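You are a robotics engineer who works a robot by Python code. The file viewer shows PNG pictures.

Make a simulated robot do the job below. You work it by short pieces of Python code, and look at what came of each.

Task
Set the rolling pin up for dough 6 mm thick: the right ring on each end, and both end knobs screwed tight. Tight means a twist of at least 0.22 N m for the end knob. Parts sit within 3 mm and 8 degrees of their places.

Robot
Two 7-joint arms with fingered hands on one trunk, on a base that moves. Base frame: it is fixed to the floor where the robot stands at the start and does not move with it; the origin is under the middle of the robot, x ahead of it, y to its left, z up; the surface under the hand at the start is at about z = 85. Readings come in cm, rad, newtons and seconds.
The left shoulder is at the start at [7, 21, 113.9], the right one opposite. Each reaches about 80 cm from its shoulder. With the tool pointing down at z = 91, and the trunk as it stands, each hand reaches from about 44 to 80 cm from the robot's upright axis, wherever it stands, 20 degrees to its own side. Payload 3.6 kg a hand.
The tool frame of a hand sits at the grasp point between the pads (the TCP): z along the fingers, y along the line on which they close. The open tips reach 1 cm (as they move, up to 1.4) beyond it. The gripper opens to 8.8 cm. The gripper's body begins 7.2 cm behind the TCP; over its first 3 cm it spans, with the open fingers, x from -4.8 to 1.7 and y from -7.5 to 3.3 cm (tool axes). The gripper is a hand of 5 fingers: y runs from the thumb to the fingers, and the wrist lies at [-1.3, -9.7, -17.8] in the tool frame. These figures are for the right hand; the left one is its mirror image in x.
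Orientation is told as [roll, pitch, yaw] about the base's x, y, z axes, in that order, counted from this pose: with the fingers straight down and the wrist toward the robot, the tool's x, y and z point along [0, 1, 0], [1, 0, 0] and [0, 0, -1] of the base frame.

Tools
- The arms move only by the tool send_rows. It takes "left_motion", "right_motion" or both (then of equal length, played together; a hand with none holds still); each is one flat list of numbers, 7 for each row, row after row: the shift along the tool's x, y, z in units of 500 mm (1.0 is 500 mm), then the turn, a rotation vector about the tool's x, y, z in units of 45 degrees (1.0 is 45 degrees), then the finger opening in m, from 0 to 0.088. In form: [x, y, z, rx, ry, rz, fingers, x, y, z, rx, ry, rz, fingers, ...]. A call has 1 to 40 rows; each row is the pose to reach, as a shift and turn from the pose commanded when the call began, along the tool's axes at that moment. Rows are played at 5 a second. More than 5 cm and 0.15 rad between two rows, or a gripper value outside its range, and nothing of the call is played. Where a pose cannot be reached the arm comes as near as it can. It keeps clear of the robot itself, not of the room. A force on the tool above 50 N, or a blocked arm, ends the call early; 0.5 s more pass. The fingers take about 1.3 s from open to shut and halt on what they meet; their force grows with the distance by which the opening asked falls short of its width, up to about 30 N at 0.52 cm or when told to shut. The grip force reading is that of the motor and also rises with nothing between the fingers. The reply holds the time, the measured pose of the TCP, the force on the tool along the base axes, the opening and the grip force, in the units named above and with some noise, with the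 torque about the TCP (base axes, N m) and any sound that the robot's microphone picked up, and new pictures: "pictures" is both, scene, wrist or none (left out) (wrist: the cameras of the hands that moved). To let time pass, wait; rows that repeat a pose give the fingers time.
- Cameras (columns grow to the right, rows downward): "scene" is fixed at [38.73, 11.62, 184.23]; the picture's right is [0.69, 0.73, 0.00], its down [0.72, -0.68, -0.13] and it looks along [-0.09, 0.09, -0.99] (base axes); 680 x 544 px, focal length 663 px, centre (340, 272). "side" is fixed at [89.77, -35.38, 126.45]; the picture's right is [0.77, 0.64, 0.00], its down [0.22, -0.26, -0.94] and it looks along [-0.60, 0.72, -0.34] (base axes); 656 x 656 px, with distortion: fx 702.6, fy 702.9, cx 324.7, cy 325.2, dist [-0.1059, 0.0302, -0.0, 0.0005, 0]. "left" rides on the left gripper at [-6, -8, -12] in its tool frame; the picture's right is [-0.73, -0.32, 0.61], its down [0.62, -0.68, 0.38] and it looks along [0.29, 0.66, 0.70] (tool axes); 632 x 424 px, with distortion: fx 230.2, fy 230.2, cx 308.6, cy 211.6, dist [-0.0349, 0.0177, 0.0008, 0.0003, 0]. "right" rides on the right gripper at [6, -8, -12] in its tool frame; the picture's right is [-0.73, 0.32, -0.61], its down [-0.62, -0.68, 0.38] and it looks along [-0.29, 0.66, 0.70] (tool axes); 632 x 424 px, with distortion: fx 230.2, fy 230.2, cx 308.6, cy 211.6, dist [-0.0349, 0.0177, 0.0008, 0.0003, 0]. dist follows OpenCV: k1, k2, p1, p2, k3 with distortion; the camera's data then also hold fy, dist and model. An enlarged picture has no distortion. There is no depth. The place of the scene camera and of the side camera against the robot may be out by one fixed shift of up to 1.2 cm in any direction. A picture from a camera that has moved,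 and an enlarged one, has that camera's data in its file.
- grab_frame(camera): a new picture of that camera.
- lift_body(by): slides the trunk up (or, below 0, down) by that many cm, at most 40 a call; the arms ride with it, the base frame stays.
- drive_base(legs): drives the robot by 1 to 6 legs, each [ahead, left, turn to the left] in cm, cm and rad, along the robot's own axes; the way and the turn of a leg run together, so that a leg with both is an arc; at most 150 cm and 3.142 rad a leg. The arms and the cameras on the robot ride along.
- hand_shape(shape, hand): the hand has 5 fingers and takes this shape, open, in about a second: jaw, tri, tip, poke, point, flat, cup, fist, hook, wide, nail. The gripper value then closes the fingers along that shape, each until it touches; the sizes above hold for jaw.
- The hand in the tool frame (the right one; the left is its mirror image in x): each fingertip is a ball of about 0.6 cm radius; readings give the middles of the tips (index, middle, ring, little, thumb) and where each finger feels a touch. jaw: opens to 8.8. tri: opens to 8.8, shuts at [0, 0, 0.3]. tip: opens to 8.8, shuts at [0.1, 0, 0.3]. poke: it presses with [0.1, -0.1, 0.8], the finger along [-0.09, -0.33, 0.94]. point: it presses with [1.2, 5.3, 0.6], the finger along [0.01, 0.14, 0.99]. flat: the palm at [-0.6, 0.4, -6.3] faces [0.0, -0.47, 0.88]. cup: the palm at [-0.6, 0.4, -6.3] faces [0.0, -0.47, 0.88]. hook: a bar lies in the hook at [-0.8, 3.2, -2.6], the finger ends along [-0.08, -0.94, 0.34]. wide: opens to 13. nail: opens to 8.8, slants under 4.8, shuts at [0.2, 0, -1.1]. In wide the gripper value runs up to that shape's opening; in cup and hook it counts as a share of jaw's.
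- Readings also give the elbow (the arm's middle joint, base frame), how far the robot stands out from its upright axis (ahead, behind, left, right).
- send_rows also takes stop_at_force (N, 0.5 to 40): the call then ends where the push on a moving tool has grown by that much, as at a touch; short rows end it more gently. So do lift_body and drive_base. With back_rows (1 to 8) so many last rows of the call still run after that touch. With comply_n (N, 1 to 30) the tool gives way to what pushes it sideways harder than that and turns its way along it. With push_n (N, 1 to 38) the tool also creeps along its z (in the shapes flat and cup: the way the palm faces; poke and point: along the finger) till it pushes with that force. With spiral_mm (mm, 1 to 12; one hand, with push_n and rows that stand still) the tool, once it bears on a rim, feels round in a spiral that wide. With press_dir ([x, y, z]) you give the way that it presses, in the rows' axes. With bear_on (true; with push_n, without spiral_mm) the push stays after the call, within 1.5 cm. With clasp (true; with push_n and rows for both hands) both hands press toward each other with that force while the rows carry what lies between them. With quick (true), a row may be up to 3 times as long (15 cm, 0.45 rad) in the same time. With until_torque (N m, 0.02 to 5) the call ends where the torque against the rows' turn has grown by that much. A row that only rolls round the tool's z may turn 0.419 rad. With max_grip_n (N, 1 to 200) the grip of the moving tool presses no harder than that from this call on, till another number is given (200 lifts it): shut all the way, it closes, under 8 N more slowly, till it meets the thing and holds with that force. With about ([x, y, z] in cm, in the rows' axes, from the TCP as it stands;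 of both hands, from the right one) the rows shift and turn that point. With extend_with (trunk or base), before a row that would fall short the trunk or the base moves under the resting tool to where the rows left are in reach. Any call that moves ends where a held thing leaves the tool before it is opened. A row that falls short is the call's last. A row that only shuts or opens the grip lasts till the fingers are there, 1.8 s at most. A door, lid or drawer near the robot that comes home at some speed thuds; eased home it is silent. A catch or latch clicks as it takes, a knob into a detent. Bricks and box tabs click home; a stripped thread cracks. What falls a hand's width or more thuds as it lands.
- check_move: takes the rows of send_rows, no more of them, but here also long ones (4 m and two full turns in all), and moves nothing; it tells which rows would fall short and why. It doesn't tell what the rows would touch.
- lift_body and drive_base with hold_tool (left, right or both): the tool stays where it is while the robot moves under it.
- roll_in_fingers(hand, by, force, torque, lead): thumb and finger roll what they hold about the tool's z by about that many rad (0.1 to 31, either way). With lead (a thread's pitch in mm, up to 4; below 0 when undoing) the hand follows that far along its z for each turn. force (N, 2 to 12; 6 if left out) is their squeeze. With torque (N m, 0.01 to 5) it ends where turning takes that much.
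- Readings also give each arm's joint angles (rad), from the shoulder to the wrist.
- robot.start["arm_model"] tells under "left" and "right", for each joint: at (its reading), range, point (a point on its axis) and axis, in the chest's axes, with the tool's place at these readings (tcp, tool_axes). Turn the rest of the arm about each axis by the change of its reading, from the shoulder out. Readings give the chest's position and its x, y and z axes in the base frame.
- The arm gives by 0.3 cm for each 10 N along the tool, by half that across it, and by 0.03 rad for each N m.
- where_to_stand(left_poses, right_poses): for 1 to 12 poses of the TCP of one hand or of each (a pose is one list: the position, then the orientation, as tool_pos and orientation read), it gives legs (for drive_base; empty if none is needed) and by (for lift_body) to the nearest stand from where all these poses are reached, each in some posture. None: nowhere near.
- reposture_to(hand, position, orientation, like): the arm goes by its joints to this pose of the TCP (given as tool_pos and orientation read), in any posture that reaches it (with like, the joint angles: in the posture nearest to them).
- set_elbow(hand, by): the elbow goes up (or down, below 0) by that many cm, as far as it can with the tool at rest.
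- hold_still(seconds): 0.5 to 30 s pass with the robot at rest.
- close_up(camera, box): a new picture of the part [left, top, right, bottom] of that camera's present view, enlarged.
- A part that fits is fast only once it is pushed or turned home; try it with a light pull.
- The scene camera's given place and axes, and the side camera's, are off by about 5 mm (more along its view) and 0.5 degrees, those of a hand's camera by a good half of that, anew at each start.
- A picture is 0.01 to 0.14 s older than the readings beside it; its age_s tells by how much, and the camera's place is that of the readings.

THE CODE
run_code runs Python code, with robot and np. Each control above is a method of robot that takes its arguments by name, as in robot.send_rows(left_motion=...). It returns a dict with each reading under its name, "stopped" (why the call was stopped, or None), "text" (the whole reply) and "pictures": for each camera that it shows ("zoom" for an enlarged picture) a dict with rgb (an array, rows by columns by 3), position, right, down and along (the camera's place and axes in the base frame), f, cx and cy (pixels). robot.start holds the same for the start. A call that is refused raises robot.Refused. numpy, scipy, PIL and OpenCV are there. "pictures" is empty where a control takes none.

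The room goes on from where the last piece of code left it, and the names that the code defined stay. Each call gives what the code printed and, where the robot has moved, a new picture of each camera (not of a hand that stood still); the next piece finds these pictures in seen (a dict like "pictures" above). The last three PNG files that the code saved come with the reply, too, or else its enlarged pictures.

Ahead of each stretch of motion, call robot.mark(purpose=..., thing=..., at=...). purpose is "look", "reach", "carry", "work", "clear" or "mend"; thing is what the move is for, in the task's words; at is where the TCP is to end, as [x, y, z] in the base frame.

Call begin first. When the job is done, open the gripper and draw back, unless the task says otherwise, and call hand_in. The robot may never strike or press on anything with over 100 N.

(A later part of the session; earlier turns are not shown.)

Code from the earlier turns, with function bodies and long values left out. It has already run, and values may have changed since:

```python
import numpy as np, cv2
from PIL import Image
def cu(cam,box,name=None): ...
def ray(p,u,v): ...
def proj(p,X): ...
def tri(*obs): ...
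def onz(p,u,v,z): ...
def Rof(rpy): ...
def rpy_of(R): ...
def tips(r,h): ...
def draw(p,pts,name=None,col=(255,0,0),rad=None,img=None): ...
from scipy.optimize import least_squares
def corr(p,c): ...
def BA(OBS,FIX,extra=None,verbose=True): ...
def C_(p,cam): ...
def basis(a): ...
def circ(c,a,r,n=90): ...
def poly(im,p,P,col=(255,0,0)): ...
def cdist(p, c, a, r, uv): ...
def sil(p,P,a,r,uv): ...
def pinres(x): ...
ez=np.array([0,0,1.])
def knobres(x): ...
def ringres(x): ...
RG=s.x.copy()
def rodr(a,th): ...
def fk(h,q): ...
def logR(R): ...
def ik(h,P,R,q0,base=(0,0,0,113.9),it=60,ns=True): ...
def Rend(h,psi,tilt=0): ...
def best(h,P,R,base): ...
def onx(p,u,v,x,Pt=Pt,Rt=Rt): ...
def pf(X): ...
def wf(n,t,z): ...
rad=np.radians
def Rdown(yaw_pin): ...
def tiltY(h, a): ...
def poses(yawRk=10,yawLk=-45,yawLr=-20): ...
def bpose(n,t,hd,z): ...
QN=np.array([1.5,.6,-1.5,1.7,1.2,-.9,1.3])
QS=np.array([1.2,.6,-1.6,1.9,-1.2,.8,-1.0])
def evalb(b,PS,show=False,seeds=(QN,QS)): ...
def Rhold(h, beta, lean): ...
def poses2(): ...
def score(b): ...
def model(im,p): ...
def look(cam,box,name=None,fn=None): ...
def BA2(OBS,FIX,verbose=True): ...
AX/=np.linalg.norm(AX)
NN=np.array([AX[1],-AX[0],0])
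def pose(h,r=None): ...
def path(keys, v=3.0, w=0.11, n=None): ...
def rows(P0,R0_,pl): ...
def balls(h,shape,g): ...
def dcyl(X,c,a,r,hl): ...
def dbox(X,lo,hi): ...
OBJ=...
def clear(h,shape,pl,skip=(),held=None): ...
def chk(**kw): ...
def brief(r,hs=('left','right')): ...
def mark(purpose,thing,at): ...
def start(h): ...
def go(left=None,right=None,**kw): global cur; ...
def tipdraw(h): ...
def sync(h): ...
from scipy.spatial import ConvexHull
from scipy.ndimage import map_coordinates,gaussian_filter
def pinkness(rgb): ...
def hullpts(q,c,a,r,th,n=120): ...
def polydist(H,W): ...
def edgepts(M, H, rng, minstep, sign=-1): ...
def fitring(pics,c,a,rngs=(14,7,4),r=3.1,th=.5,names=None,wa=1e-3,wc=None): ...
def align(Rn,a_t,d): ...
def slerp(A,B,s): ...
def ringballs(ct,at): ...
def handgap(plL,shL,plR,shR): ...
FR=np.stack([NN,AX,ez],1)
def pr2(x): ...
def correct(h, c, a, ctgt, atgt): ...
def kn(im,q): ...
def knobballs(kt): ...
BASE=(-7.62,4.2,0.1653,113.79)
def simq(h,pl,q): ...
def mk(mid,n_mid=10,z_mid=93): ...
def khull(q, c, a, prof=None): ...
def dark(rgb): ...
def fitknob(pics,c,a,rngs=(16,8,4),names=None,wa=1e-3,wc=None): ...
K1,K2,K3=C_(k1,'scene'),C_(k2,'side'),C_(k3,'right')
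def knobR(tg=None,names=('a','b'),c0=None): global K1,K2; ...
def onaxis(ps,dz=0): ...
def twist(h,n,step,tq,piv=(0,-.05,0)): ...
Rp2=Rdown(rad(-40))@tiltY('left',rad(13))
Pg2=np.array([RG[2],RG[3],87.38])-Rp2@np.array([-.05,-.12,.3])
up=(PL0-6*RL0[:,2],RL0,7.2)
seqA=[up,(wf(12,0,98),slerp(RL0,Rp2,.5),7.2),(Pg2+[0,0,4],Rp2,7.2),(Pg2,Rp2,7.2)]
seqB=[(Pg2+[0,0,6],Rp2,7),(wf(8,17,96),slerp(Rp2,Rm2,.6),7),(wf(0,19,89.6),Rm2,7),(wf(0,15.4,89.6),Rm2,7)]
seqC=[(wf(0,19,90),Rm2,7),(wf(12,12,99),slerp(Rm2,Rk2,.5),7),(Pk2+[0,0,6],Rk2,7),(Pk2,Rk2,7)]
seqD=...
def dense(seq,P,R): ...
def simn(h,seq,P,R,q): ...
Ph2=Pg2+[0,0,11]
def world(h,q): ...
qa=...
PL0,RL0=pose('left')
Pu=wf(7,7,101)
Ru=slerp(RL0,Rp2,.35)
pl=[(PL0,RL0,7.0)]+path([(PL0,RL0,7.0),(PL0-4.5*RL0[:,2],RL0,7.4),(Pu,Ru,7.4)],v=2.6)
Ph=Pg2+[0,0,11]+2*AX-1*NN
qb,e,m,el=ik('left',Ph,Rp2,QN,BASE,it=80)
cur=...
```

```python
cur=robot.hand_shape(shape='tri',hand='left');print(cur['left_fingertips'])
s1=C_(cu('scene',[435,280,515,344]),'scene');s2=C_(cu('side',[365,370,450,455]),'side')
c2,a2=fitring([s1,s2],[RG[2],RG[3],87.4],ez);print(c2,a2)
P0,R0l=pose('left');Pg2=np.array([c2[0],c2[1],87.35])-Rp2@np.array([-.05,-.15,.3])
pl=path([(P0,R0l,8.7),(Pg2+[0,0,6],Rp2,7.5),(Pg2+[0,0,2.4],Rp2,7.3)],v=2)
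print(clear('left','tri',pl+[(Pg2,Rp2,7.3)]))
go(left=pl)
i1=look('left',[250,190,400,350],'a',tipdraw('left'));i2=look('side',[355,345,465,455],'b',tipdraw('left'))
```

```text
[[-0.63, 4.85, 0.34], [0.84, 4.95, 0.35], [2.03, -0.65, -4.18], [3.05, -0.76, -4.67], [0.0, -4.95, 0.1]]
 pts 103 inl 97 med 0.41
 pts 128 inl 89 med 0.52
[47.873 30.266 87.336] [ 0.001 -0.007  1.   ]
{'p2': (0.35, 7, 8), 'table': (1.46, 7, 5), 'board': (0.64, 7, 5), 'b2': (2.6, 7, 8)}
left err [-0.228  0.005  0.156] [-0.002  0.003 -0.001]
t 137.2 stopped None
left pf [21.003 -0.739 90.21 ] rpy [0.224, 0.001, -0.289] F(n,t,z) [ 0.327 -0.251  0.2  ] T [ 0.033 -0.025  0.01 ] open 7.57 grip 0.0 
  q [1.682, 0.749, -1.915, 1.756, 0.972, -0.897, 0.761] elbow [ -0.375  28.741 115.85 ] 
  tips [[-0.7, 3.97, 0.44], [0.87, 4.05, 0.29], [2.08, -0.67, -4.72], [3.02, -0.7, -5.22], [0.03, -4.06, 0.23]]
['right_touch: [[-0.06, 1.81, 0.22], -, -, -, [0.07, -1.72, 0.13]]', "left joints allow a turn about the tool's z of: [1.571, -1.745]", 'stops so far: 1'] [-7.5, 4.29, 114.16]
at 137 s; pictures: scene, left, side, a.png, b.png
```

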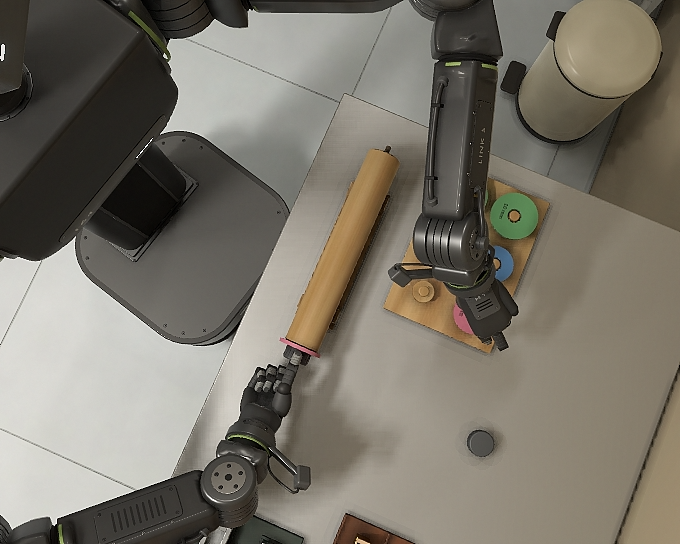

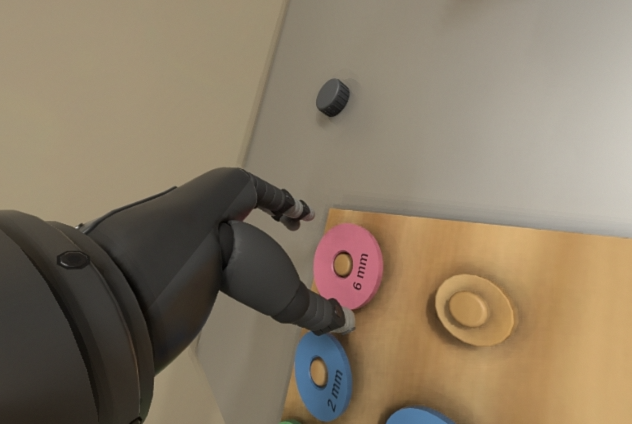

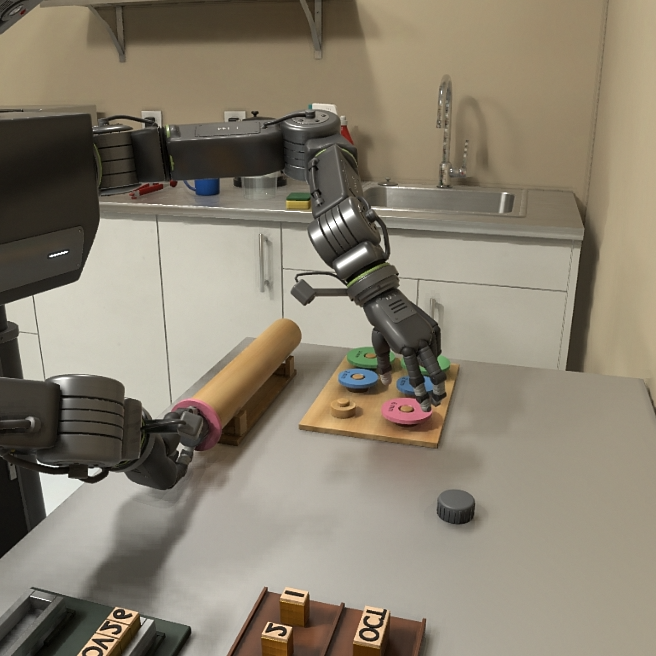

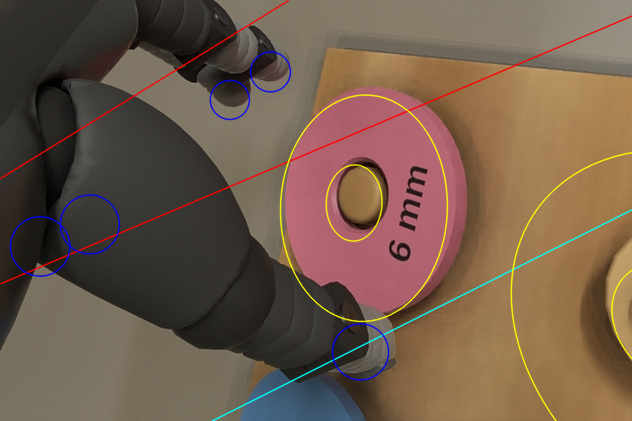

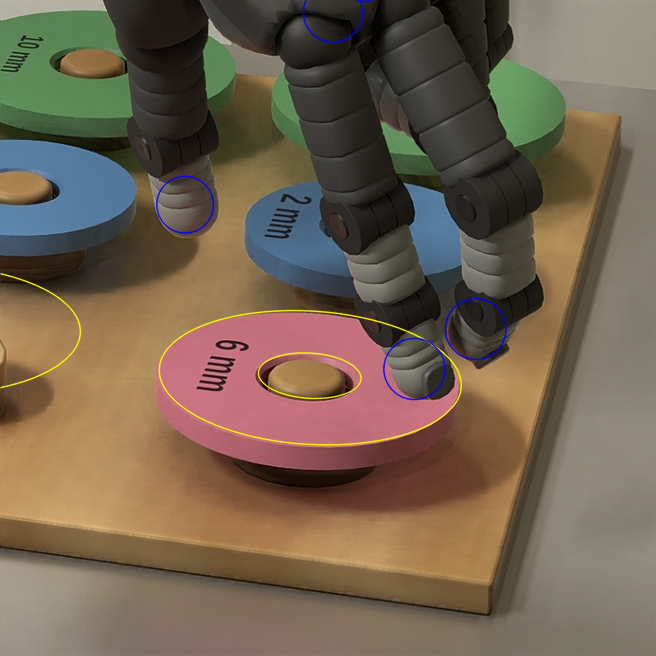

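```python
Pc,Rc=start('left');P0,R0l=pose('left');off=P0-Pc;off[2]*=.7
Pt_=Pg2-off
pl=path([(Pc,Rc,7.7),(Pt_+[0,0,1.3],Rp2,7.7),(Pt_,Rp2,7.7)],v=.8)+[(Pt_,Rp2,0)]
mark('reach','6 mm ring',Pg2)
go(left=pl,max_grip_n=14)
j1=C_(cu('left',[275,195,385,305]),'left');j2=C_(cu('side',[355,355,465,465]),'side')
P0,R0l=pose('left')
for pics,nm in(([j1],['a']),([j2],['b'])):
    c,a=fitring(pics,c2,ez,rngs=(24,14,7,4),names=nm,wc=None if len(pics)==1 and pics[0] is j1 else np.eye(3)*8)
    print('world',c,a,'tool',(c-P0)@R0l,a@R0l)
```

```text
left err [-0.092 -0.005  0.056] [-0.002  0.003 -0.001]
t 140.6 stopped None
left pf [21.366 -0.755 87.6  ] rpy [0.224, 0.001, -0.289] F(n,t,z) [-1.076  2.54  -0.5  ] T [ 0.    0.   -0.01] open 6.05 grip 13.7 
  q [1.625, 0.738, -1.92, 1.721, 0.918, -0.86, 0.778] elbow [ -0.221  28.695 114.29 ] 
  tips [[-0.74, 3.62, 0.62], [0.78, 3.22, 0.24], [2.1, -0.61, -5.11], [3.04, -0.57, -5.64], [0.02, -3.24, 0.33]]
['left_touch: [[-0.67, 2.96, -0.01], [0.59, 2.87, 0.29], -, -, [-0.11, -3.02, 0.27]]', 'right_touch: [[0.0, 1.82, 0.31], -, -, -, [0.12, -1.73, 0.15]]', "left joints allow a turn about the tool's z of: [1.571, -1.745]", 'stops so far: 1'] [-7.54, 4.31, 114.16]
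 pts 85 inl 83 med 0.24
world [47.985 29.996 87.371] [ 0.003 -0.016  1.   ] tool [-0.331 -0.076  0.159] [ 0.208  0.007 -0.978]
 pts 85 inl 85 med 0.3
world [47.986 30.206 87.31 ] [ 0.009 -0.017  1.   ] tool [-0.148 -0.135  0.264] [ 0.209  0.013 -0.978]
at 141 s; pictures: scene, left, side, a.png, b.png
```

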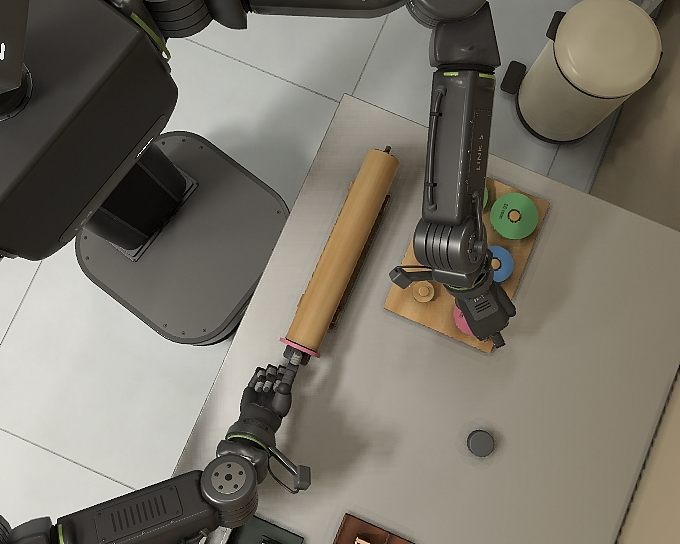

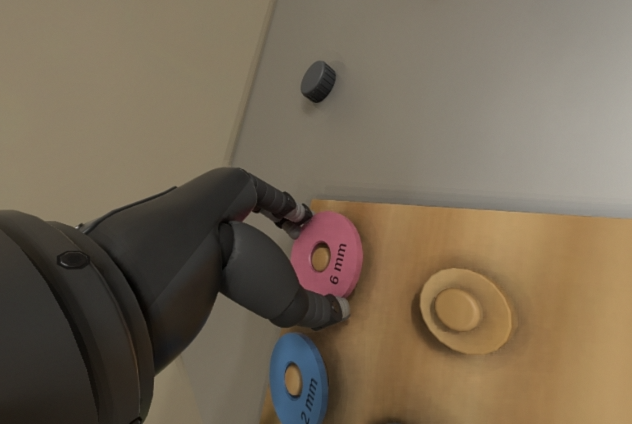

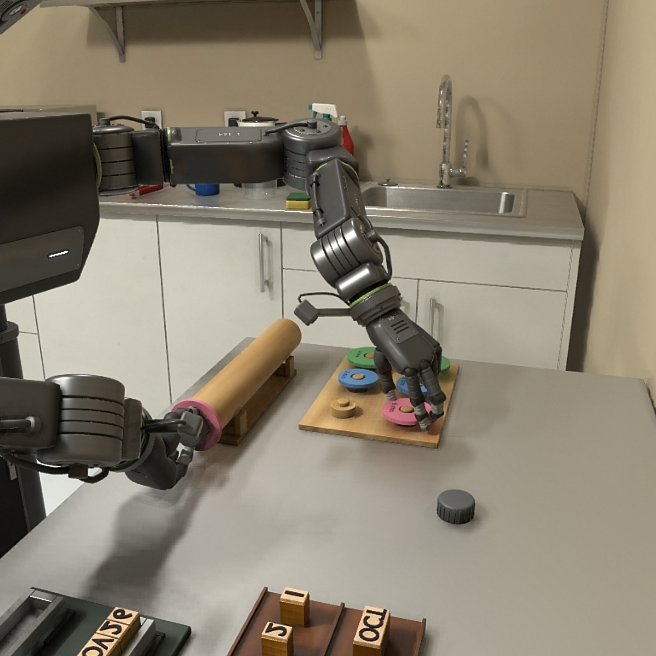

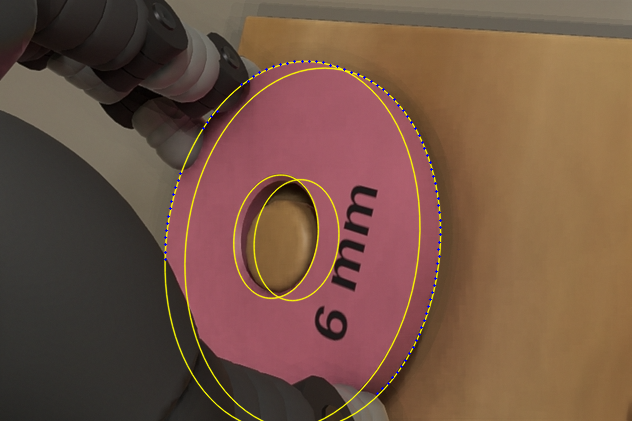

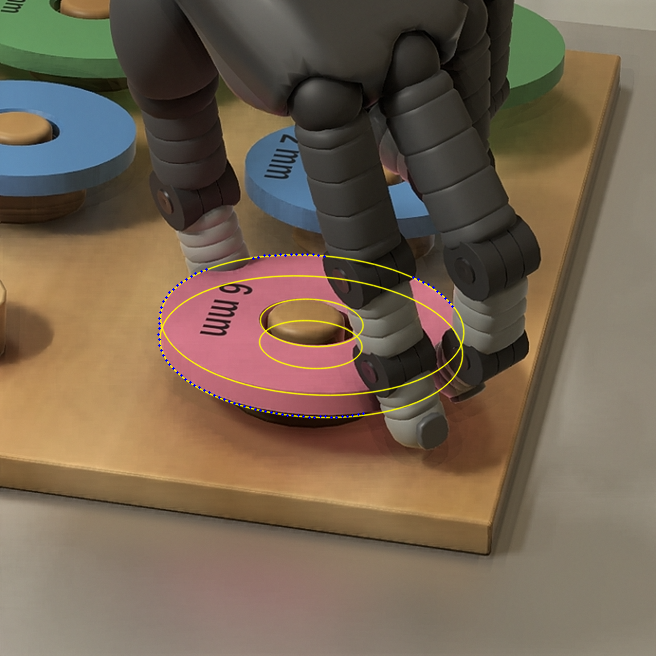

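```python
ct2=np.array([-.2,-.12,.22]);at2=np.array([-.209,-.01,.978])
def woodness(rgb):
    f=rgb.astype(float);return gaussian_filter((f[...,0]-f[...,2])/(f.sum(2)+30),.7)
def fitpin(show=None):
    pics=[C_(cu('scene',[345,130,425,194]),'scene'),C_(cu('scene',[270,290,350,354]),'scene'),C_(cu('side',[235,300,315,380]),'side'),C_(cu('side',[180,350,260,430]),'side')]
    def hull(q,x):
        A=wf(x[0],x[4]-30,x[1]);B_=wf(x[2],x[4],x[3]);a=(B_-A)/np.linalg.norm(B_-A)
        P=np.concatenate([proj(q,circ(c_,a,r_,120)[:-1]) for c_,r_ in((A,2.3),(A+.2*a,2.49),(B_-.2*a,2.49),(B_,2.3))]);return P[ConvexHull(P).vertices]
    def pts(q,x,rng):
        H=hull(q,x);Hc=np.r_[H,H[:1]];L=np.r_[0,np.cumsum(np.linalg.norm(np.diff(Hc,axis=0),axis=1))];s=np.arange(0,L[-1],8.)
        P=np.stack([np.interp(s,L,Hc[:,0]),np.interp(s,L,Hc[:,1])],1);T=np.roll(P,-1,0)-np.roll(P,1,0);N=np.stack([T[:,1],-T[:,0]],1);N/=np.linalg.norm(N,axis=1)[:,None]
        if ((P-P.mean(0))*N).sum()<0:N=-N
        M=woodness(q['rgb']);k=np.arange(-rng,rng+.1,.25);out=[]
        for p,n in zip(P,N):
            W=p+k[:,None]*n
            if W.min()<2 or W[:,0].max()>M.shape[1]-3 or W[:,1].max()>M.shape[0]-3: continue
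            v=map_coordinates(M,[W[:,1]-.5,W[:,0]-.5],order=1);g=v[:-12]-v[12:];j=g.argmax()
            if g[j]>.07 and 0<j<len(g)-1: out.append(W[j+6])
        return np.array(out).reshape(-1,2)
    x=np.array([0,89.58,0,89.58,15.])
    for rng in(20,8,4):
        E=[pts(q,x,rng) for q in pics]
        s=least_squares(lambda x:np.concatenate([polydist(hull(q,x),e) for q,e in zip(pics,E) if len(e)]+[(x[[1,3]]-89.58)*10]),x,loss='cauchy',f_scale=1.,x_scale=.1,diff_step=None);x=s.x
    print('pin nR zR nL zL tL',x,[(len(e),round(float(np.median(abs(polydist(hull(q,x),e)))),2)) for q,e in zip(pics,E) if len(e)])
    if show:
        for i,nm in((0,'a'),(2,'b')):
            q=pics[i];im=np.ascontiguousarray(q['rgb'].copy());cv2.polylines(im,[(hull(q,x)*16).astype(np.int32)],True,(255,255,0),1,cv2.LINE_AA,4);poly(im,q,circ(wf(x[2],x[4]+1.65,x[3]),AX,.3),(0,255,0));Image.fromarray(im).save(nm+'.png')
    return x
xp=fitpin(True)
Pc,Rc=start('left');off=pose('left')[0]-Pc
Rm2=align(Rend('left',rad(62))@tiltY('left',rad(12)),at2,-AX);Ps=wf(xp[2],18.5,89.95)-Rm2@ct2
keysL=[(Pc,Rc,0),(Pc+[0,0,2]+.1*AX,Rc,0),(wf(18,5,95),slerp(Rc,Rm2,.15),0),(wf(8,17.5,96),slerp(Rc,Rm2,.62),0),(wf(1,20,91.8),slerp(Rc,Rm2,.96),0),(Ps,Rm2,0)]
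pl=path(keysL,v=2.6,w=.105)
print(len(pl),clear('left','tri',[(P,R,6.2) for P,R,g in pl[1:]],skip=('p2',),held=ringballs(ct2,at2)))
print(clear('left','tri',[(wf(0,15.25,89.57)-Rm2@ct2,Rm2,7.5)]))
print(chk(left_motion=rows(Pc,Rc,pl+[(Ps-3.3*AX,Rm2,0)]+seqC+seqD)))
```

```text
pin nR zR nL zL tL [ 0.003 89.63   0.172 89.606 15.07 ] [(81, 0.53), (66, 0.24), (128, 0.47), (73, 0.24)]
22 {'b2': (2.88, 0, 21), 'stud': (2.42, 19, 23), 'table': (1.0, 20, 17), 'pin': (2.92, 20, 5)}
{'table': (0.62, 0, 17), 'pin': (1.09, 0, 8), 'stud': (2.64, 0, 18)}
every row is in reach
left fingertips at the last pose, as now bent (base frame): [[23.1, 38.0, 86.5], [21.6, 37.7, 86.5], [17.4, 41.7, 89.8], [16.3, 41.8, 89.7], [20.7, 37.3, 92.9]]
at 141 s; pictures: scene, side, a.png, b.png
```

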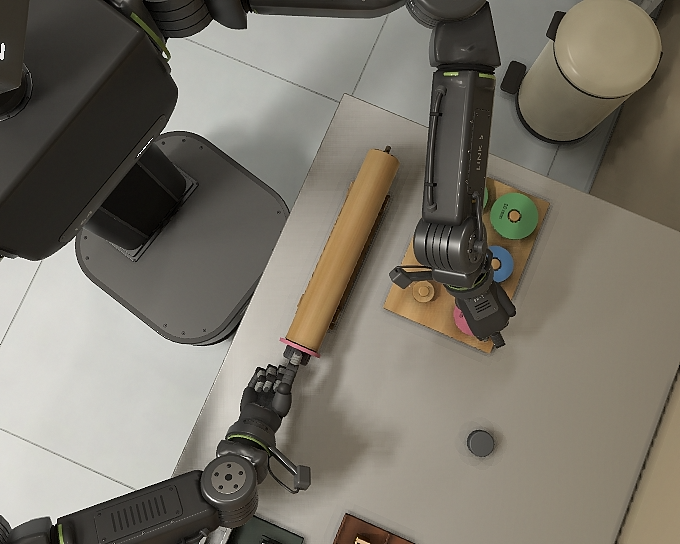

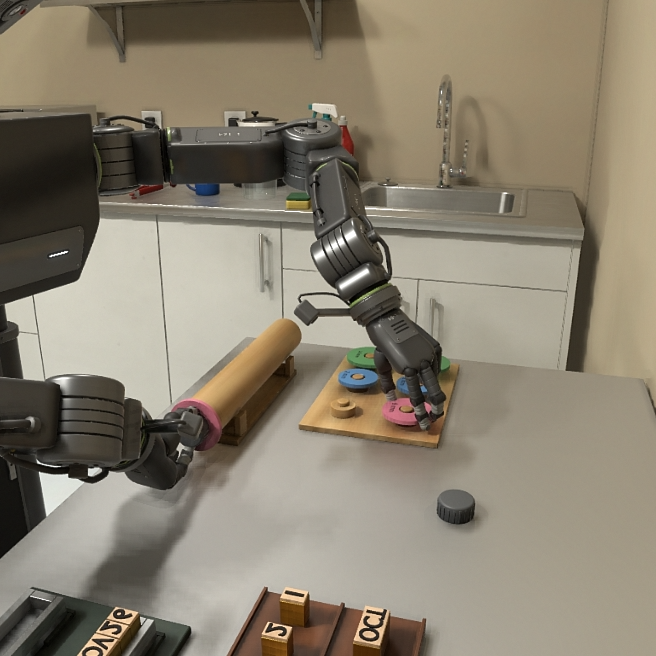

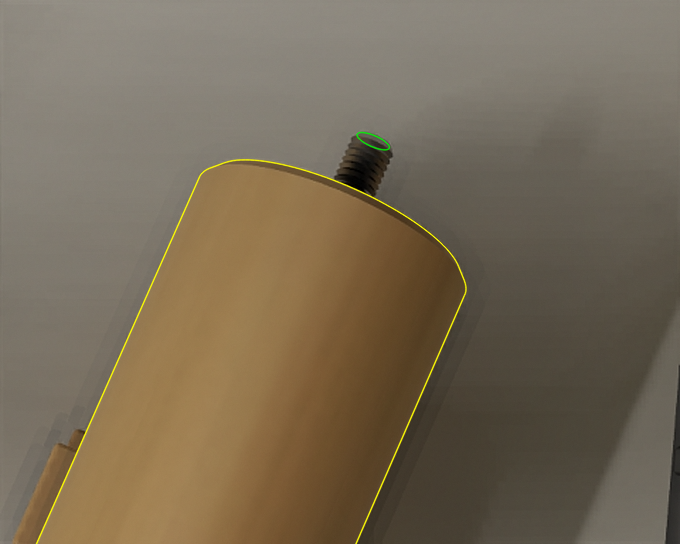

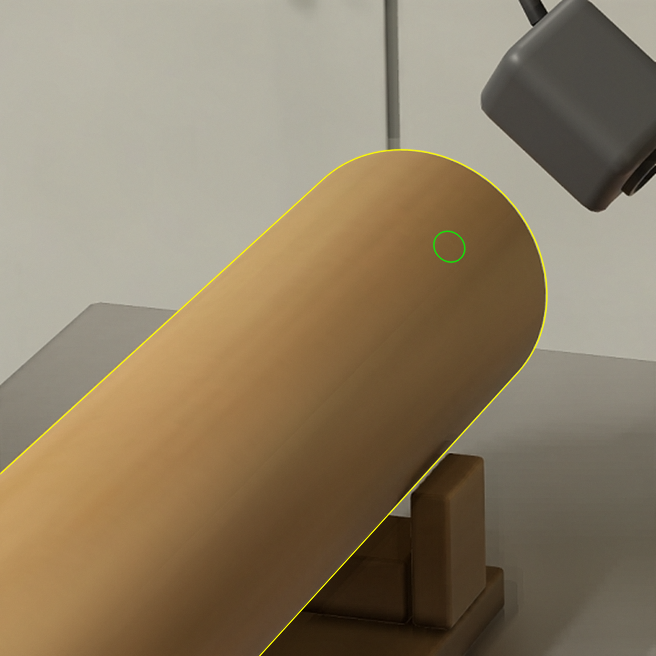

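```python
bestp=None
for ps in(62,66,70,74,78):
    R_=align(Rend('left',rad(ps))@tiltY('left',rad(12)),at2,-AX);cl=clear('left','tri',[(wf(0.17,15.3,89.57)-R_@ct2,R_,7.5)])['table'];print(ps,cl)
    if bestp is None or cl[0]>bestp[0]: bestp=(cl[0],ps,R_)
Rm2=bestp[2];Ps=wf(xp[2],18.5,89.95)-Rm2@ct2
keysL=[(Pc,Rc,0),(Pc+[0,0,2]+.1*AX,Rc,0),(wf(18,5,95),slerp(Rc,Rm2,.15),0),(wf(8,17.5,96),slerp(Rc,Rm2,.62),0),(wf(1,20,91.8),slerp(Rc,Rm2,.96),0),(Ps,Rm2,0)]
pl=path(keysL,v=2.6,w=.105);txt=chk(left_motion=rows(Pc,Rc,pl+[(Ps-3.3*AX,Rm2,0)]+seqC+seqD));print(txt,clear('left','tri',[(P,R,6.2) for P,R,g in pl[1:]],skip=('p2',),held=ringballs(ct2,at2)))
if txt.startswith('every'):
    mark('carry','6 mm ring',Ps);go(left=pl);OBJ.pop('p2',None)
    k1=cu('scene',[350,105,430,169],'a');k2=cu('side',[250,295,330,375],'b');k3=cu('left',[275,195,405,305],'c')
```

```text
62 (0.62, 0, 17)
66 (0.61, 0, 17)
70 (0.61, 0, 17)
74 (0.63, 0, 17)
78 (0.67, 0, 17)
every row is in reach
left fingertips at the last pose, as now bent (base frame): [[23.1, 38.0, 86.5], [21.6, 37.7, 86.5], [17.4, 41.7, 89.8], [16.3, 41.8, 89.7], [20.7, 37.3, 92.9]] {'b2': (2.88, 0, 21), 'stud': (2.43, 18, 23), 'table': (1.05, 19, 17), 'pin': (2.92, 19, 8)}
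left err [-0.193  0.055  0.121] [-0.002  0.004  0.004]
t 145.3 stopped None
left pf [ 0.062 18.813 89.9  ] rpy [-1.36, 0.213, 0.424] F(n,t,z) [ 0.419 -0.291 -0.7  ] T [-0.006  0.035  0.02 ] open 5.97 grip 14.3 
  q [2.032, 2.178, -2.522, 2.138, 2.541, -0.503, -0.056] elbow [-35.116  45.144 104.66 ] 
  tips [[-0.54, 3.57, 0.62], [0.78, 3.22, 0.24], [2.12, -0.42, -5.47], [3.08, -0.5, -5.96], [0.01, -3.2, 0.28]]
['left_touch: [[-0.63, 3.1, 0.04], [0.61, 2.88, 0.34], -, -, [-0.06, -2.92, 0.23]]', 'right_touch: [[0.06, 1.79, 0.32], -, -, -, [0.06, -1.72, 0.2]]', "left joints allow a turn about the tool's z of: [0.0, -2.094]", 'stops so far: 1'] [-7.82, 4.29, 114.01]
at 145 s; pictures: scene, left, side, a.png, b.png, c.png
```

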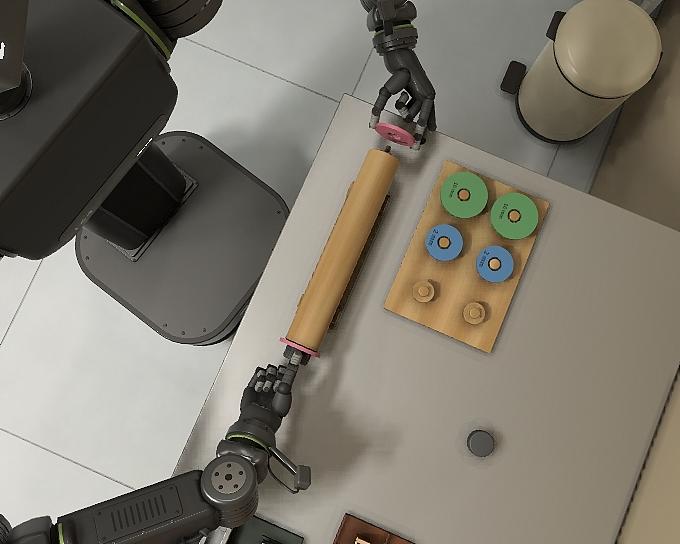

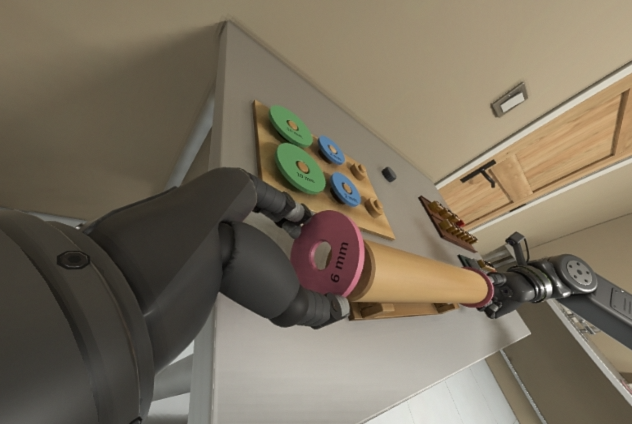

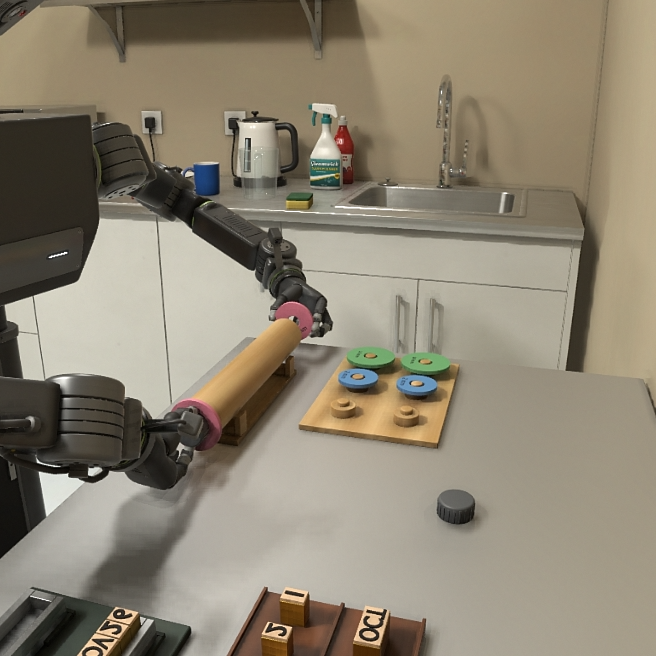

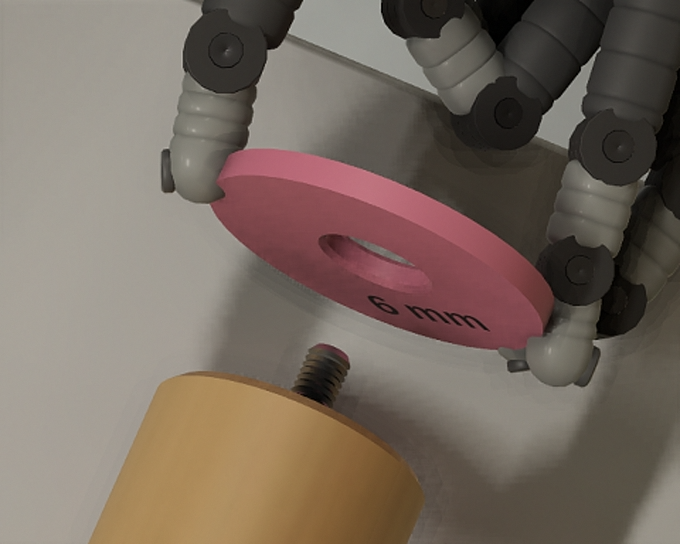

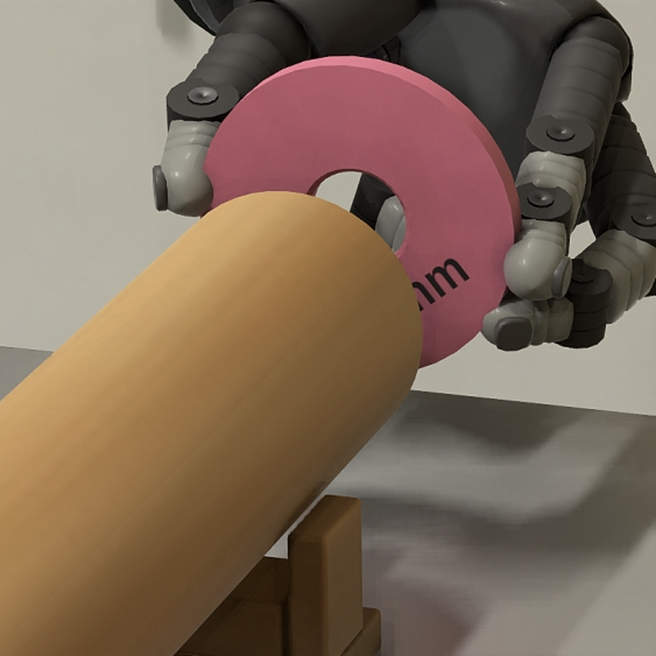

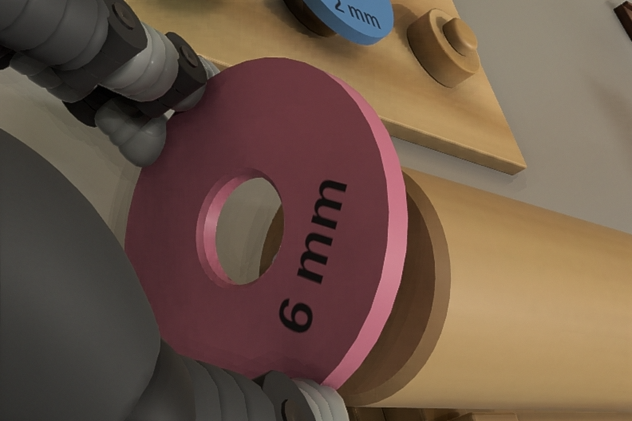

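```python
def ringL(c0,names=('a','b'),rngs=(24,14,7,4)):
    global K1,K2
    K1,K2=C_(cu('scene',[350,105,430,169]),'scene'),C_(cu('side',[250,295,330,375]),'side')
    c,a=fitring([K1,K2],c0,-AX,rngs=rngs,names=names);P0,R0l=pose('left');print('ring',pf(c),a@FR,'tool',(c-P0)@R0l,a@R0l);return c,a
P0,R0l=pose('left');c,a=ringL(P0+R0l@ct2)
c3,a3=fitring([C_(k3,'left')],c,a,rngs=(24,14,7,4));print('hc',pf(c3),a3@FR)
xp=fitpin()
```

```text
pts 128 inl 104 med 0.49
 pts 79 inl 56 med 0.72
ring [ 0.288 18.453 90.453] [-0.006 -0.999 -0.051] tool [-0.65   0.098  0.232] [-0.156 -0.009  0.988]
 pts 83 inl 83 med 0.21
hc [ 0.322 18.337 90.333] [ 0.007 -0.998 -0.057]
pin nR zR nL zL tL [ 0.    89.629  0.183 89.63  15.089] [(93, 0.27), (66, 0.22), (89, 0.22), (73, 0.02)]
at 145 s; pictures: a.png, b.png
```

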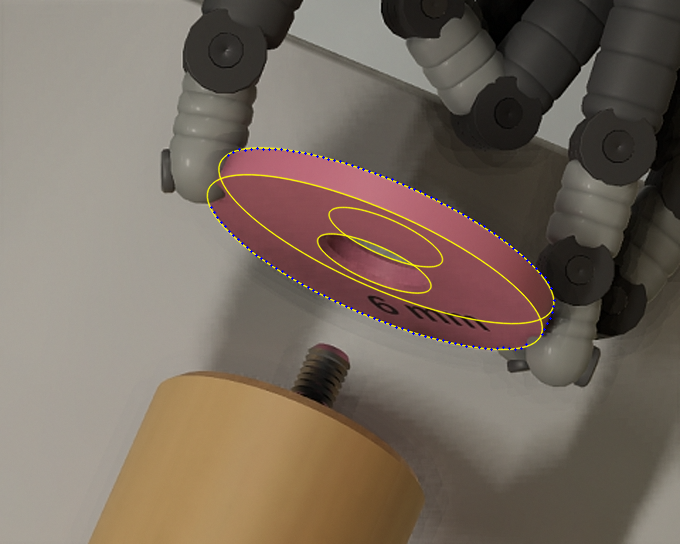

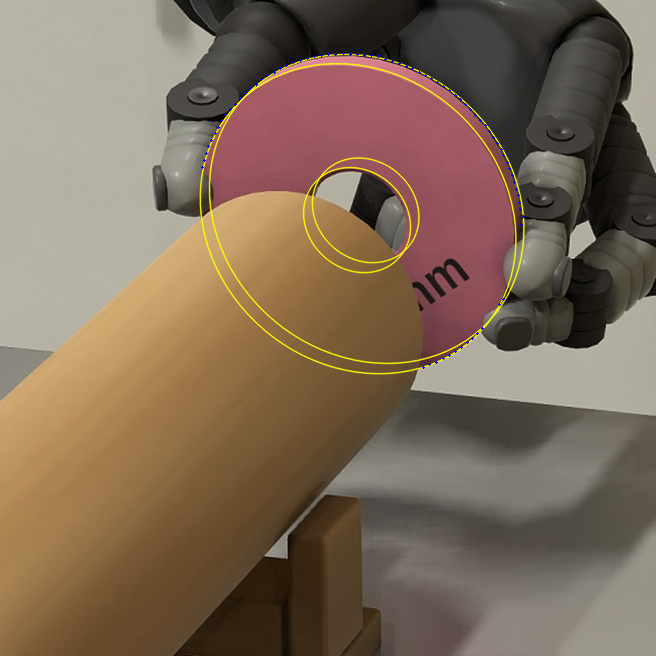

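```python
ct2=np.array([-.6,.05,.24]);at2=np.array([-.152,-.009,.988])
for ex in(0,3,6,9):
    out=[]
    for ps in(-60,-45,50,56,62,70,78,86,94):
        tg=-AX*np.cos(rad(ex))-ez*np.sin(rad(ex))
        R_=align(Rend('left',rad(ps))@tiltY('left',rad(9)),at2,tg);cl=clear('left','tri',[(wf(0.18,15.33,89.6)-R_@ct2,R_,7.2)])['table'];out.append((ps,cl[0],cl[2]))
    print(ex,out)
def hb(im,q):
    P,R=pose('left')
    for i,b in enumerate(balls('left','tri',6.0)):
        if i in(0,2,14,15,16,17,18): draw(q,P+R@b[:3],rad=b[3],img=im,col=(0,255,0))
look('scene',[365,60,455,150],'a',hb);look('side',[265,270,345,350],'b',hb);x_=look('right',[0,150,632,424],'c')
```

```text
0 [(-60, 1.13, 4), (-45, 0.65, 7), (50, -0.09, 16), (56, 0.07, 0), (62, 0.02, 0), (70, 0.01, 0), (78, 0.08, 0), (86, 0.18, 17), (94, 0.34, 17)]
3 [(-60, 1.43, 7), (-45, 0.82, 7), (50, 0.05, 15), (56, 0.37, 15), (62, 0.39, 17), (70, 0.33, 17), (78, 0.34, 17), (86, 0.42, 17), (94, 0.58, 17)]
6 [(-60, 1.61, 7), (-45, 0.92, 6), (50, 0.14, 15), (56, 0.46, 15), (62, 0.63, 17), (70, 0.57, 17), (78, 0.58, 17), (86, 0.67, 17), (94, 0.82, 17)]
9 [(-60, 1.74, 6), (-45, 0.98, 5), (50, 0.25, 15), (56, 0.55, 14), (62, 0.84, 14), (70, 0.83, 17), (78, 0.84, 17), (86, 0.92, 17), (94, 1.08, 17)]
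at 145 s; pictures: a.png, b.png, c.png
```

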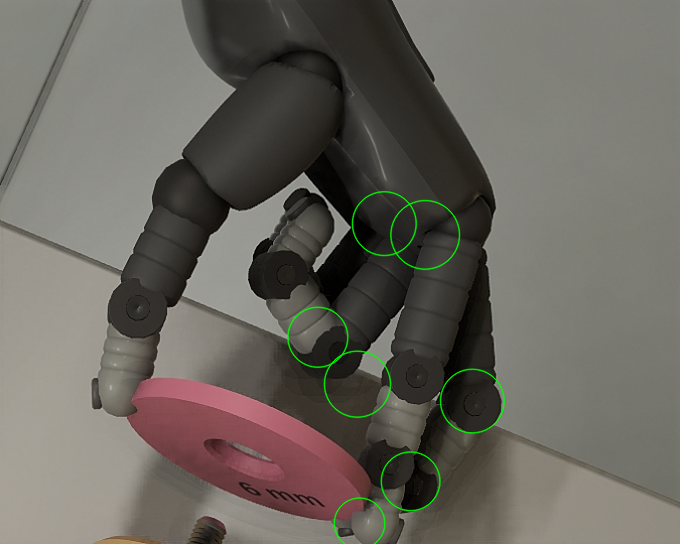

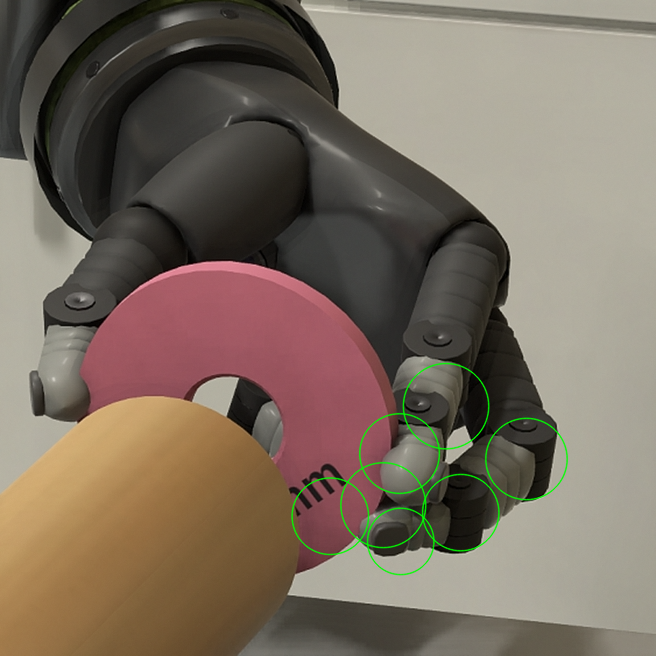

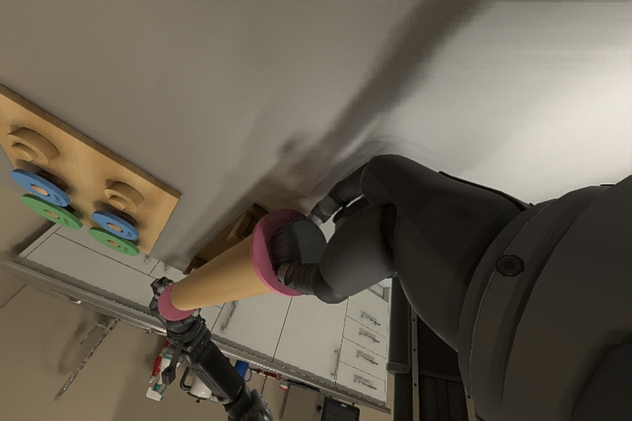

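```python
AXp=wf(xp[2],15,xp[3])-wf(xp[0],-15,xp[1]);AXp/=np.linalg.norm(AXp)
tg=-AXp*np.cos(rad(4.5))-ez*np.sin(rad(4.5));FL=np.array([.18,15.08,89.61])
c_use=c-[0,0,.04]
Pn,Rn=correct('left',c_use,a,wf(FL[0]+.01,16.4,FL[2]+.05),tg)
Pc,Rc=start('left')
pl=path([(Pc,Rc,0),(Pn+.9*AX,Rn,0),(Pn,Rn,0)],v=.6,w=.04)
print(len(pl),clear('left','tri',[(P+pose('left')[0]-Pc,R,6.2) for P,R,g in pl]))
mark('carry','6 mm ring',Pn)
go(left=pl,stop_at_force=4)
c,a=ringL(wf(FL[0],16.4,FL[2]));k3=cu('left',[275,195,405,305],'c')
```

```text
6 {'table': (0.55, 5, 17), 'pin': (1.18, 5, 5), 'stud': (2.53, 5, 9)}
left err [-0.084  0.035  0.195] [ 0.003 -0.001  0.002]
t 147.9 stopped None
left pf [ 0.074 16.758 89.23 ] rpy [-1.327, 0.208, 0.429] F(n,t,z) [-0.965  1.292 -1.2  ] T [ 0.014 -0.017  0.03 ] open 5.9 grip 14.0 
  q [1.974, 2.089, -2.56, 2.189, 2.662, -0.365, -0.187] elbow [-33.343  45.835 106.35 ] 
  tips [[-0.78, 3.61, 0.54], [0.78, 3.22, 0.24], [2.12, -0.42, -5.47], [3.08, -0.5, -5.96], [0.01, -3.2, 0.28]]
['left_touch: [[-0.75, 3.11, 0.04], [0.6, 2.94, 0.25], -, -, [-0.01, -2.86, 0.33]]', 'right_touch: [[0.04, 1.75, 0.25], -, -, -, [0.04, -1.71, 0.15]]', "left joints allow a turn about the tool's z of: [0.0, -2.094]", 'stops so far: 1'] [-7.75, 4.23, 113.9]
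 pts 94 inl 79 med 0.28
 pts 83 inl 74 med 0.5
ring [ 0.171 16.349 89.633] [-0.017 -0.995 -0.093] tool [-0.5    0.005  0.299] [-0.144 -0.016  0.989]
at 148 s; pictures: scene, left, side, a.png, b.png, c.png
```

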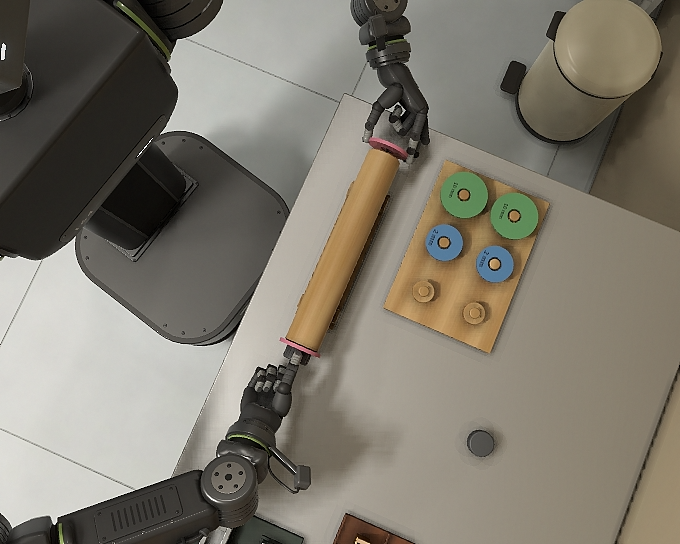

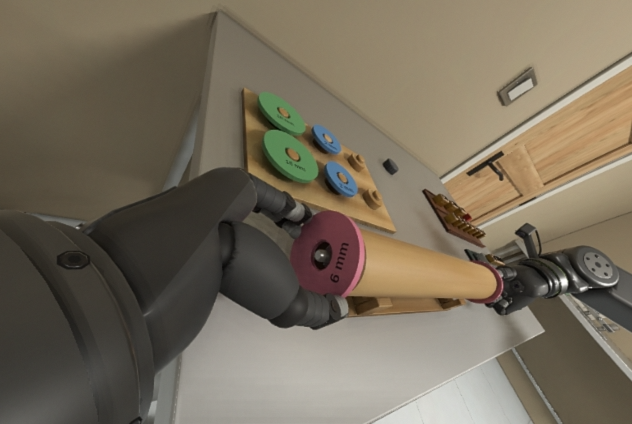

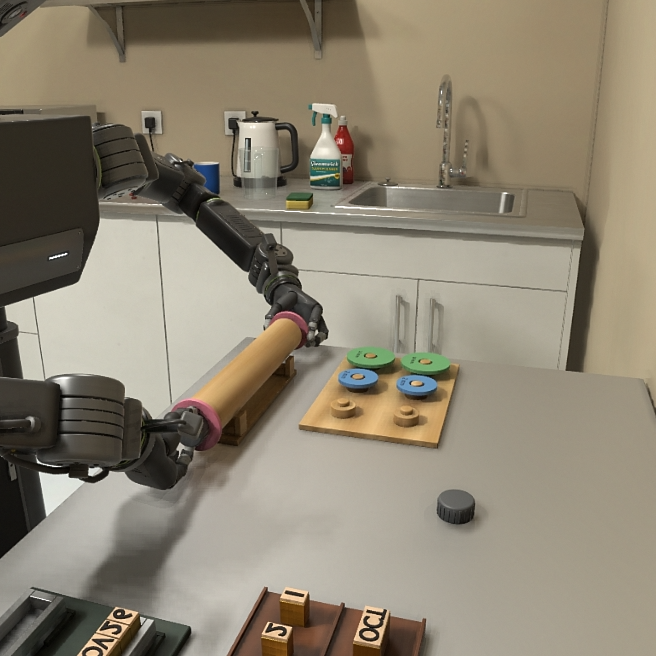

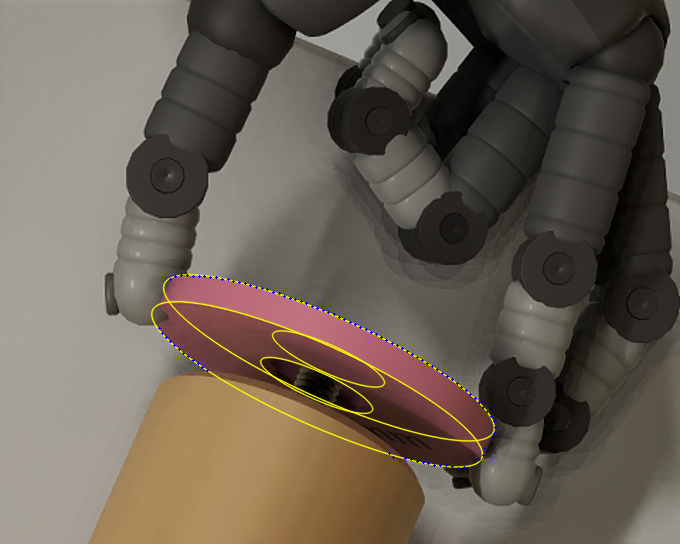

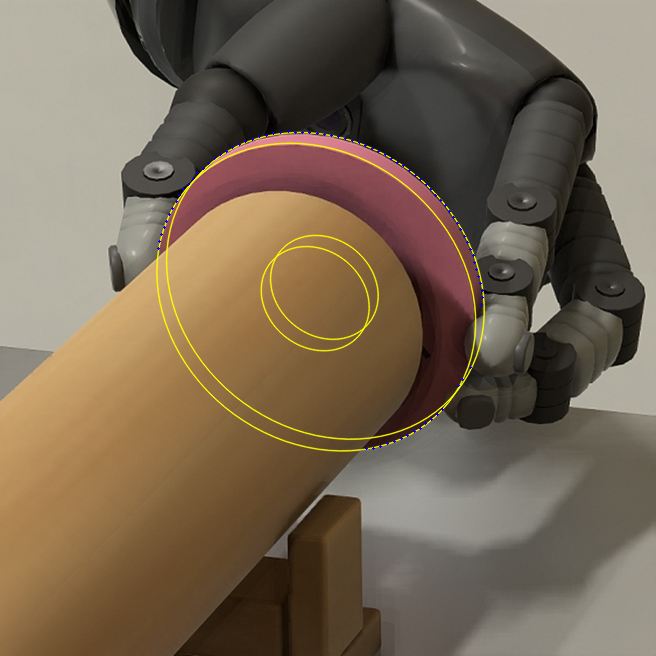

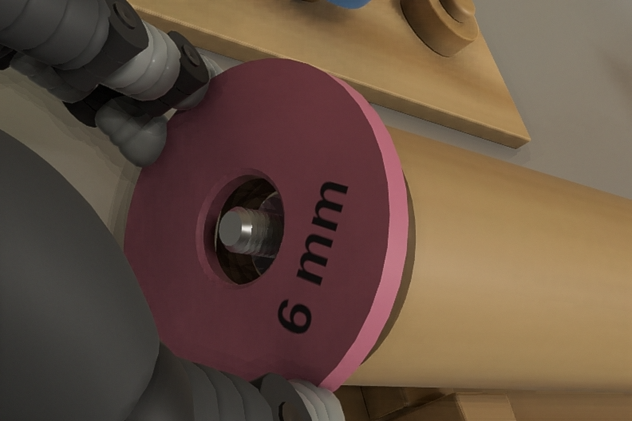

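```python
tg=-AXp*np.cos(rad(3))-ez*np.sin(rad(3))
Pn,Rn=correct('left',c,a,wf(FL[0],pf(c)[1],FL[2]),tg);Pc,Rc=start('left')
pl=[(Pn-AXp*.15,slerp(Rc,Rn,.5),0)]+[(Pn-AXp*s_,Rn,0) for s_ in(.35,.55,.7,.82,.94,1.05,1.16,1.27,1.38)]
print(clear('left','tri',[(P+pose('left')[0]-Pc,R,6.2) for P,R,g in pl]))
mark('carry','6 mm ring',Pn-AXp*1.05)
go(left=pl,stop_at_force=4);brief(cur,['right'])
c,a=ringL(wf(FL[0],15.35,FL[2]));k3=cu('left',[275,195,405,305],'c');xp=fitpin()
```

```text
{'table': (0.4, 1, 17), 'pin': (0.42, 9, 8), 'stud': (2.12, 8, 9)}
left err [-0.177  1.068  0.284] [ 0.02   0.006 -0.003]
t 148.8 stopped None
left pf [-0.023 16.385 89.28 ] rpy [-1.352, 0.215, 0.43] F(n,t,z) [ 0.678  1.559 -0.7  ] T [-0.009  0.004  0.   ] open 5.93 grip 13.7 
  q [1.932, 2.056, -2.552, 2.192, 2.834, -0.347, -0.326] elbow [-32.724  45.98  106.89 ] 
  tips [[-0.78, 3.61, 0.54], [0.78, 3.22, 0.24], [2.12, -0.42, -5.47], [3.08, -0.5, -5.96], [0.01, -3.2, 0.28]]
['left_touch: [[-0.71, 3.12, 0.07], [0.61, 2.88, 0.31], -, -, [-0.08, -2.94, 0.34]]', 'left hand out of reach, approached as far as the arm can: row 3 (row 3: joint 3, 5 at its end (1 is at the shoulder); short by 0.4 cm and 0.017 rad)', 'right_touch: [[0.04, 1.81, 0.33], -, -, -, [0.07, -1.7, 0.24]]', "left joints allow a turn about the tool's z of: [0.0, -2.094]", 'stops so far: 1'] [-7.77, 4.27, 113.57]
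t 148.8 stopped None
right pf [  0.008 -16.723  89.48 ] rpy [-1.597, 1.474, -2.757] F(n,t,z) [ 0.498 -0.108  0.4  ] T [ 0.004  0.009 -0.03 ] open 2.57 grip 24.8 
  q [1.326, 0.869, -1.703, 1.784, 2.309, -0.899, 1.848] elbow [-23.307 -50.606 107.99 ] 
  tips [[0.0, 2.19, 0.28], [-0.66, -0.13, -4.86], [-2.08, -0.43, -5.55], [-3.1, -0.38, -5.94], [-0.04, -1.97, 0.23]]
['left_touch: [[-0.71, 3.12, 0.07], [0.61, 2.88, 0.31], -, -, [-0.08, -2.94, 0.34]]', 'left hand out of reach, approached as far as the arm can: row 3 (row 3: joint 3, 5 at its end (1 is at the shoulder); short by 0.4 cm and 0.017 rad)', 'right_touch: [[0.04, 1.81, 0.33], -, -, -, [0.07, -1.7, 0.24]]', "left joints allow a turn about the tool's z of: [0.0, -2.094]", 'stops so far: 1'] [-7.77, 4.27, 113.57]
 pts 83 inl 75 med 0.31
 pts 81 inl 74 med 0.49
ring [ 0.169 16.108 89.801] [-0.01  -0.998 -0.069] tool [-0.597  0.071  0.156] [-0.144 -0.014  0.989]
pin nR zR nL zL tL [-0.006 89.628  0.186 89.638 15.095] [(71, 0.25), (66, 0.03), (69, 0.25), (72, 0.24)]
at 149 s; pictures: scene, side, a.png, b.png, c.png
```

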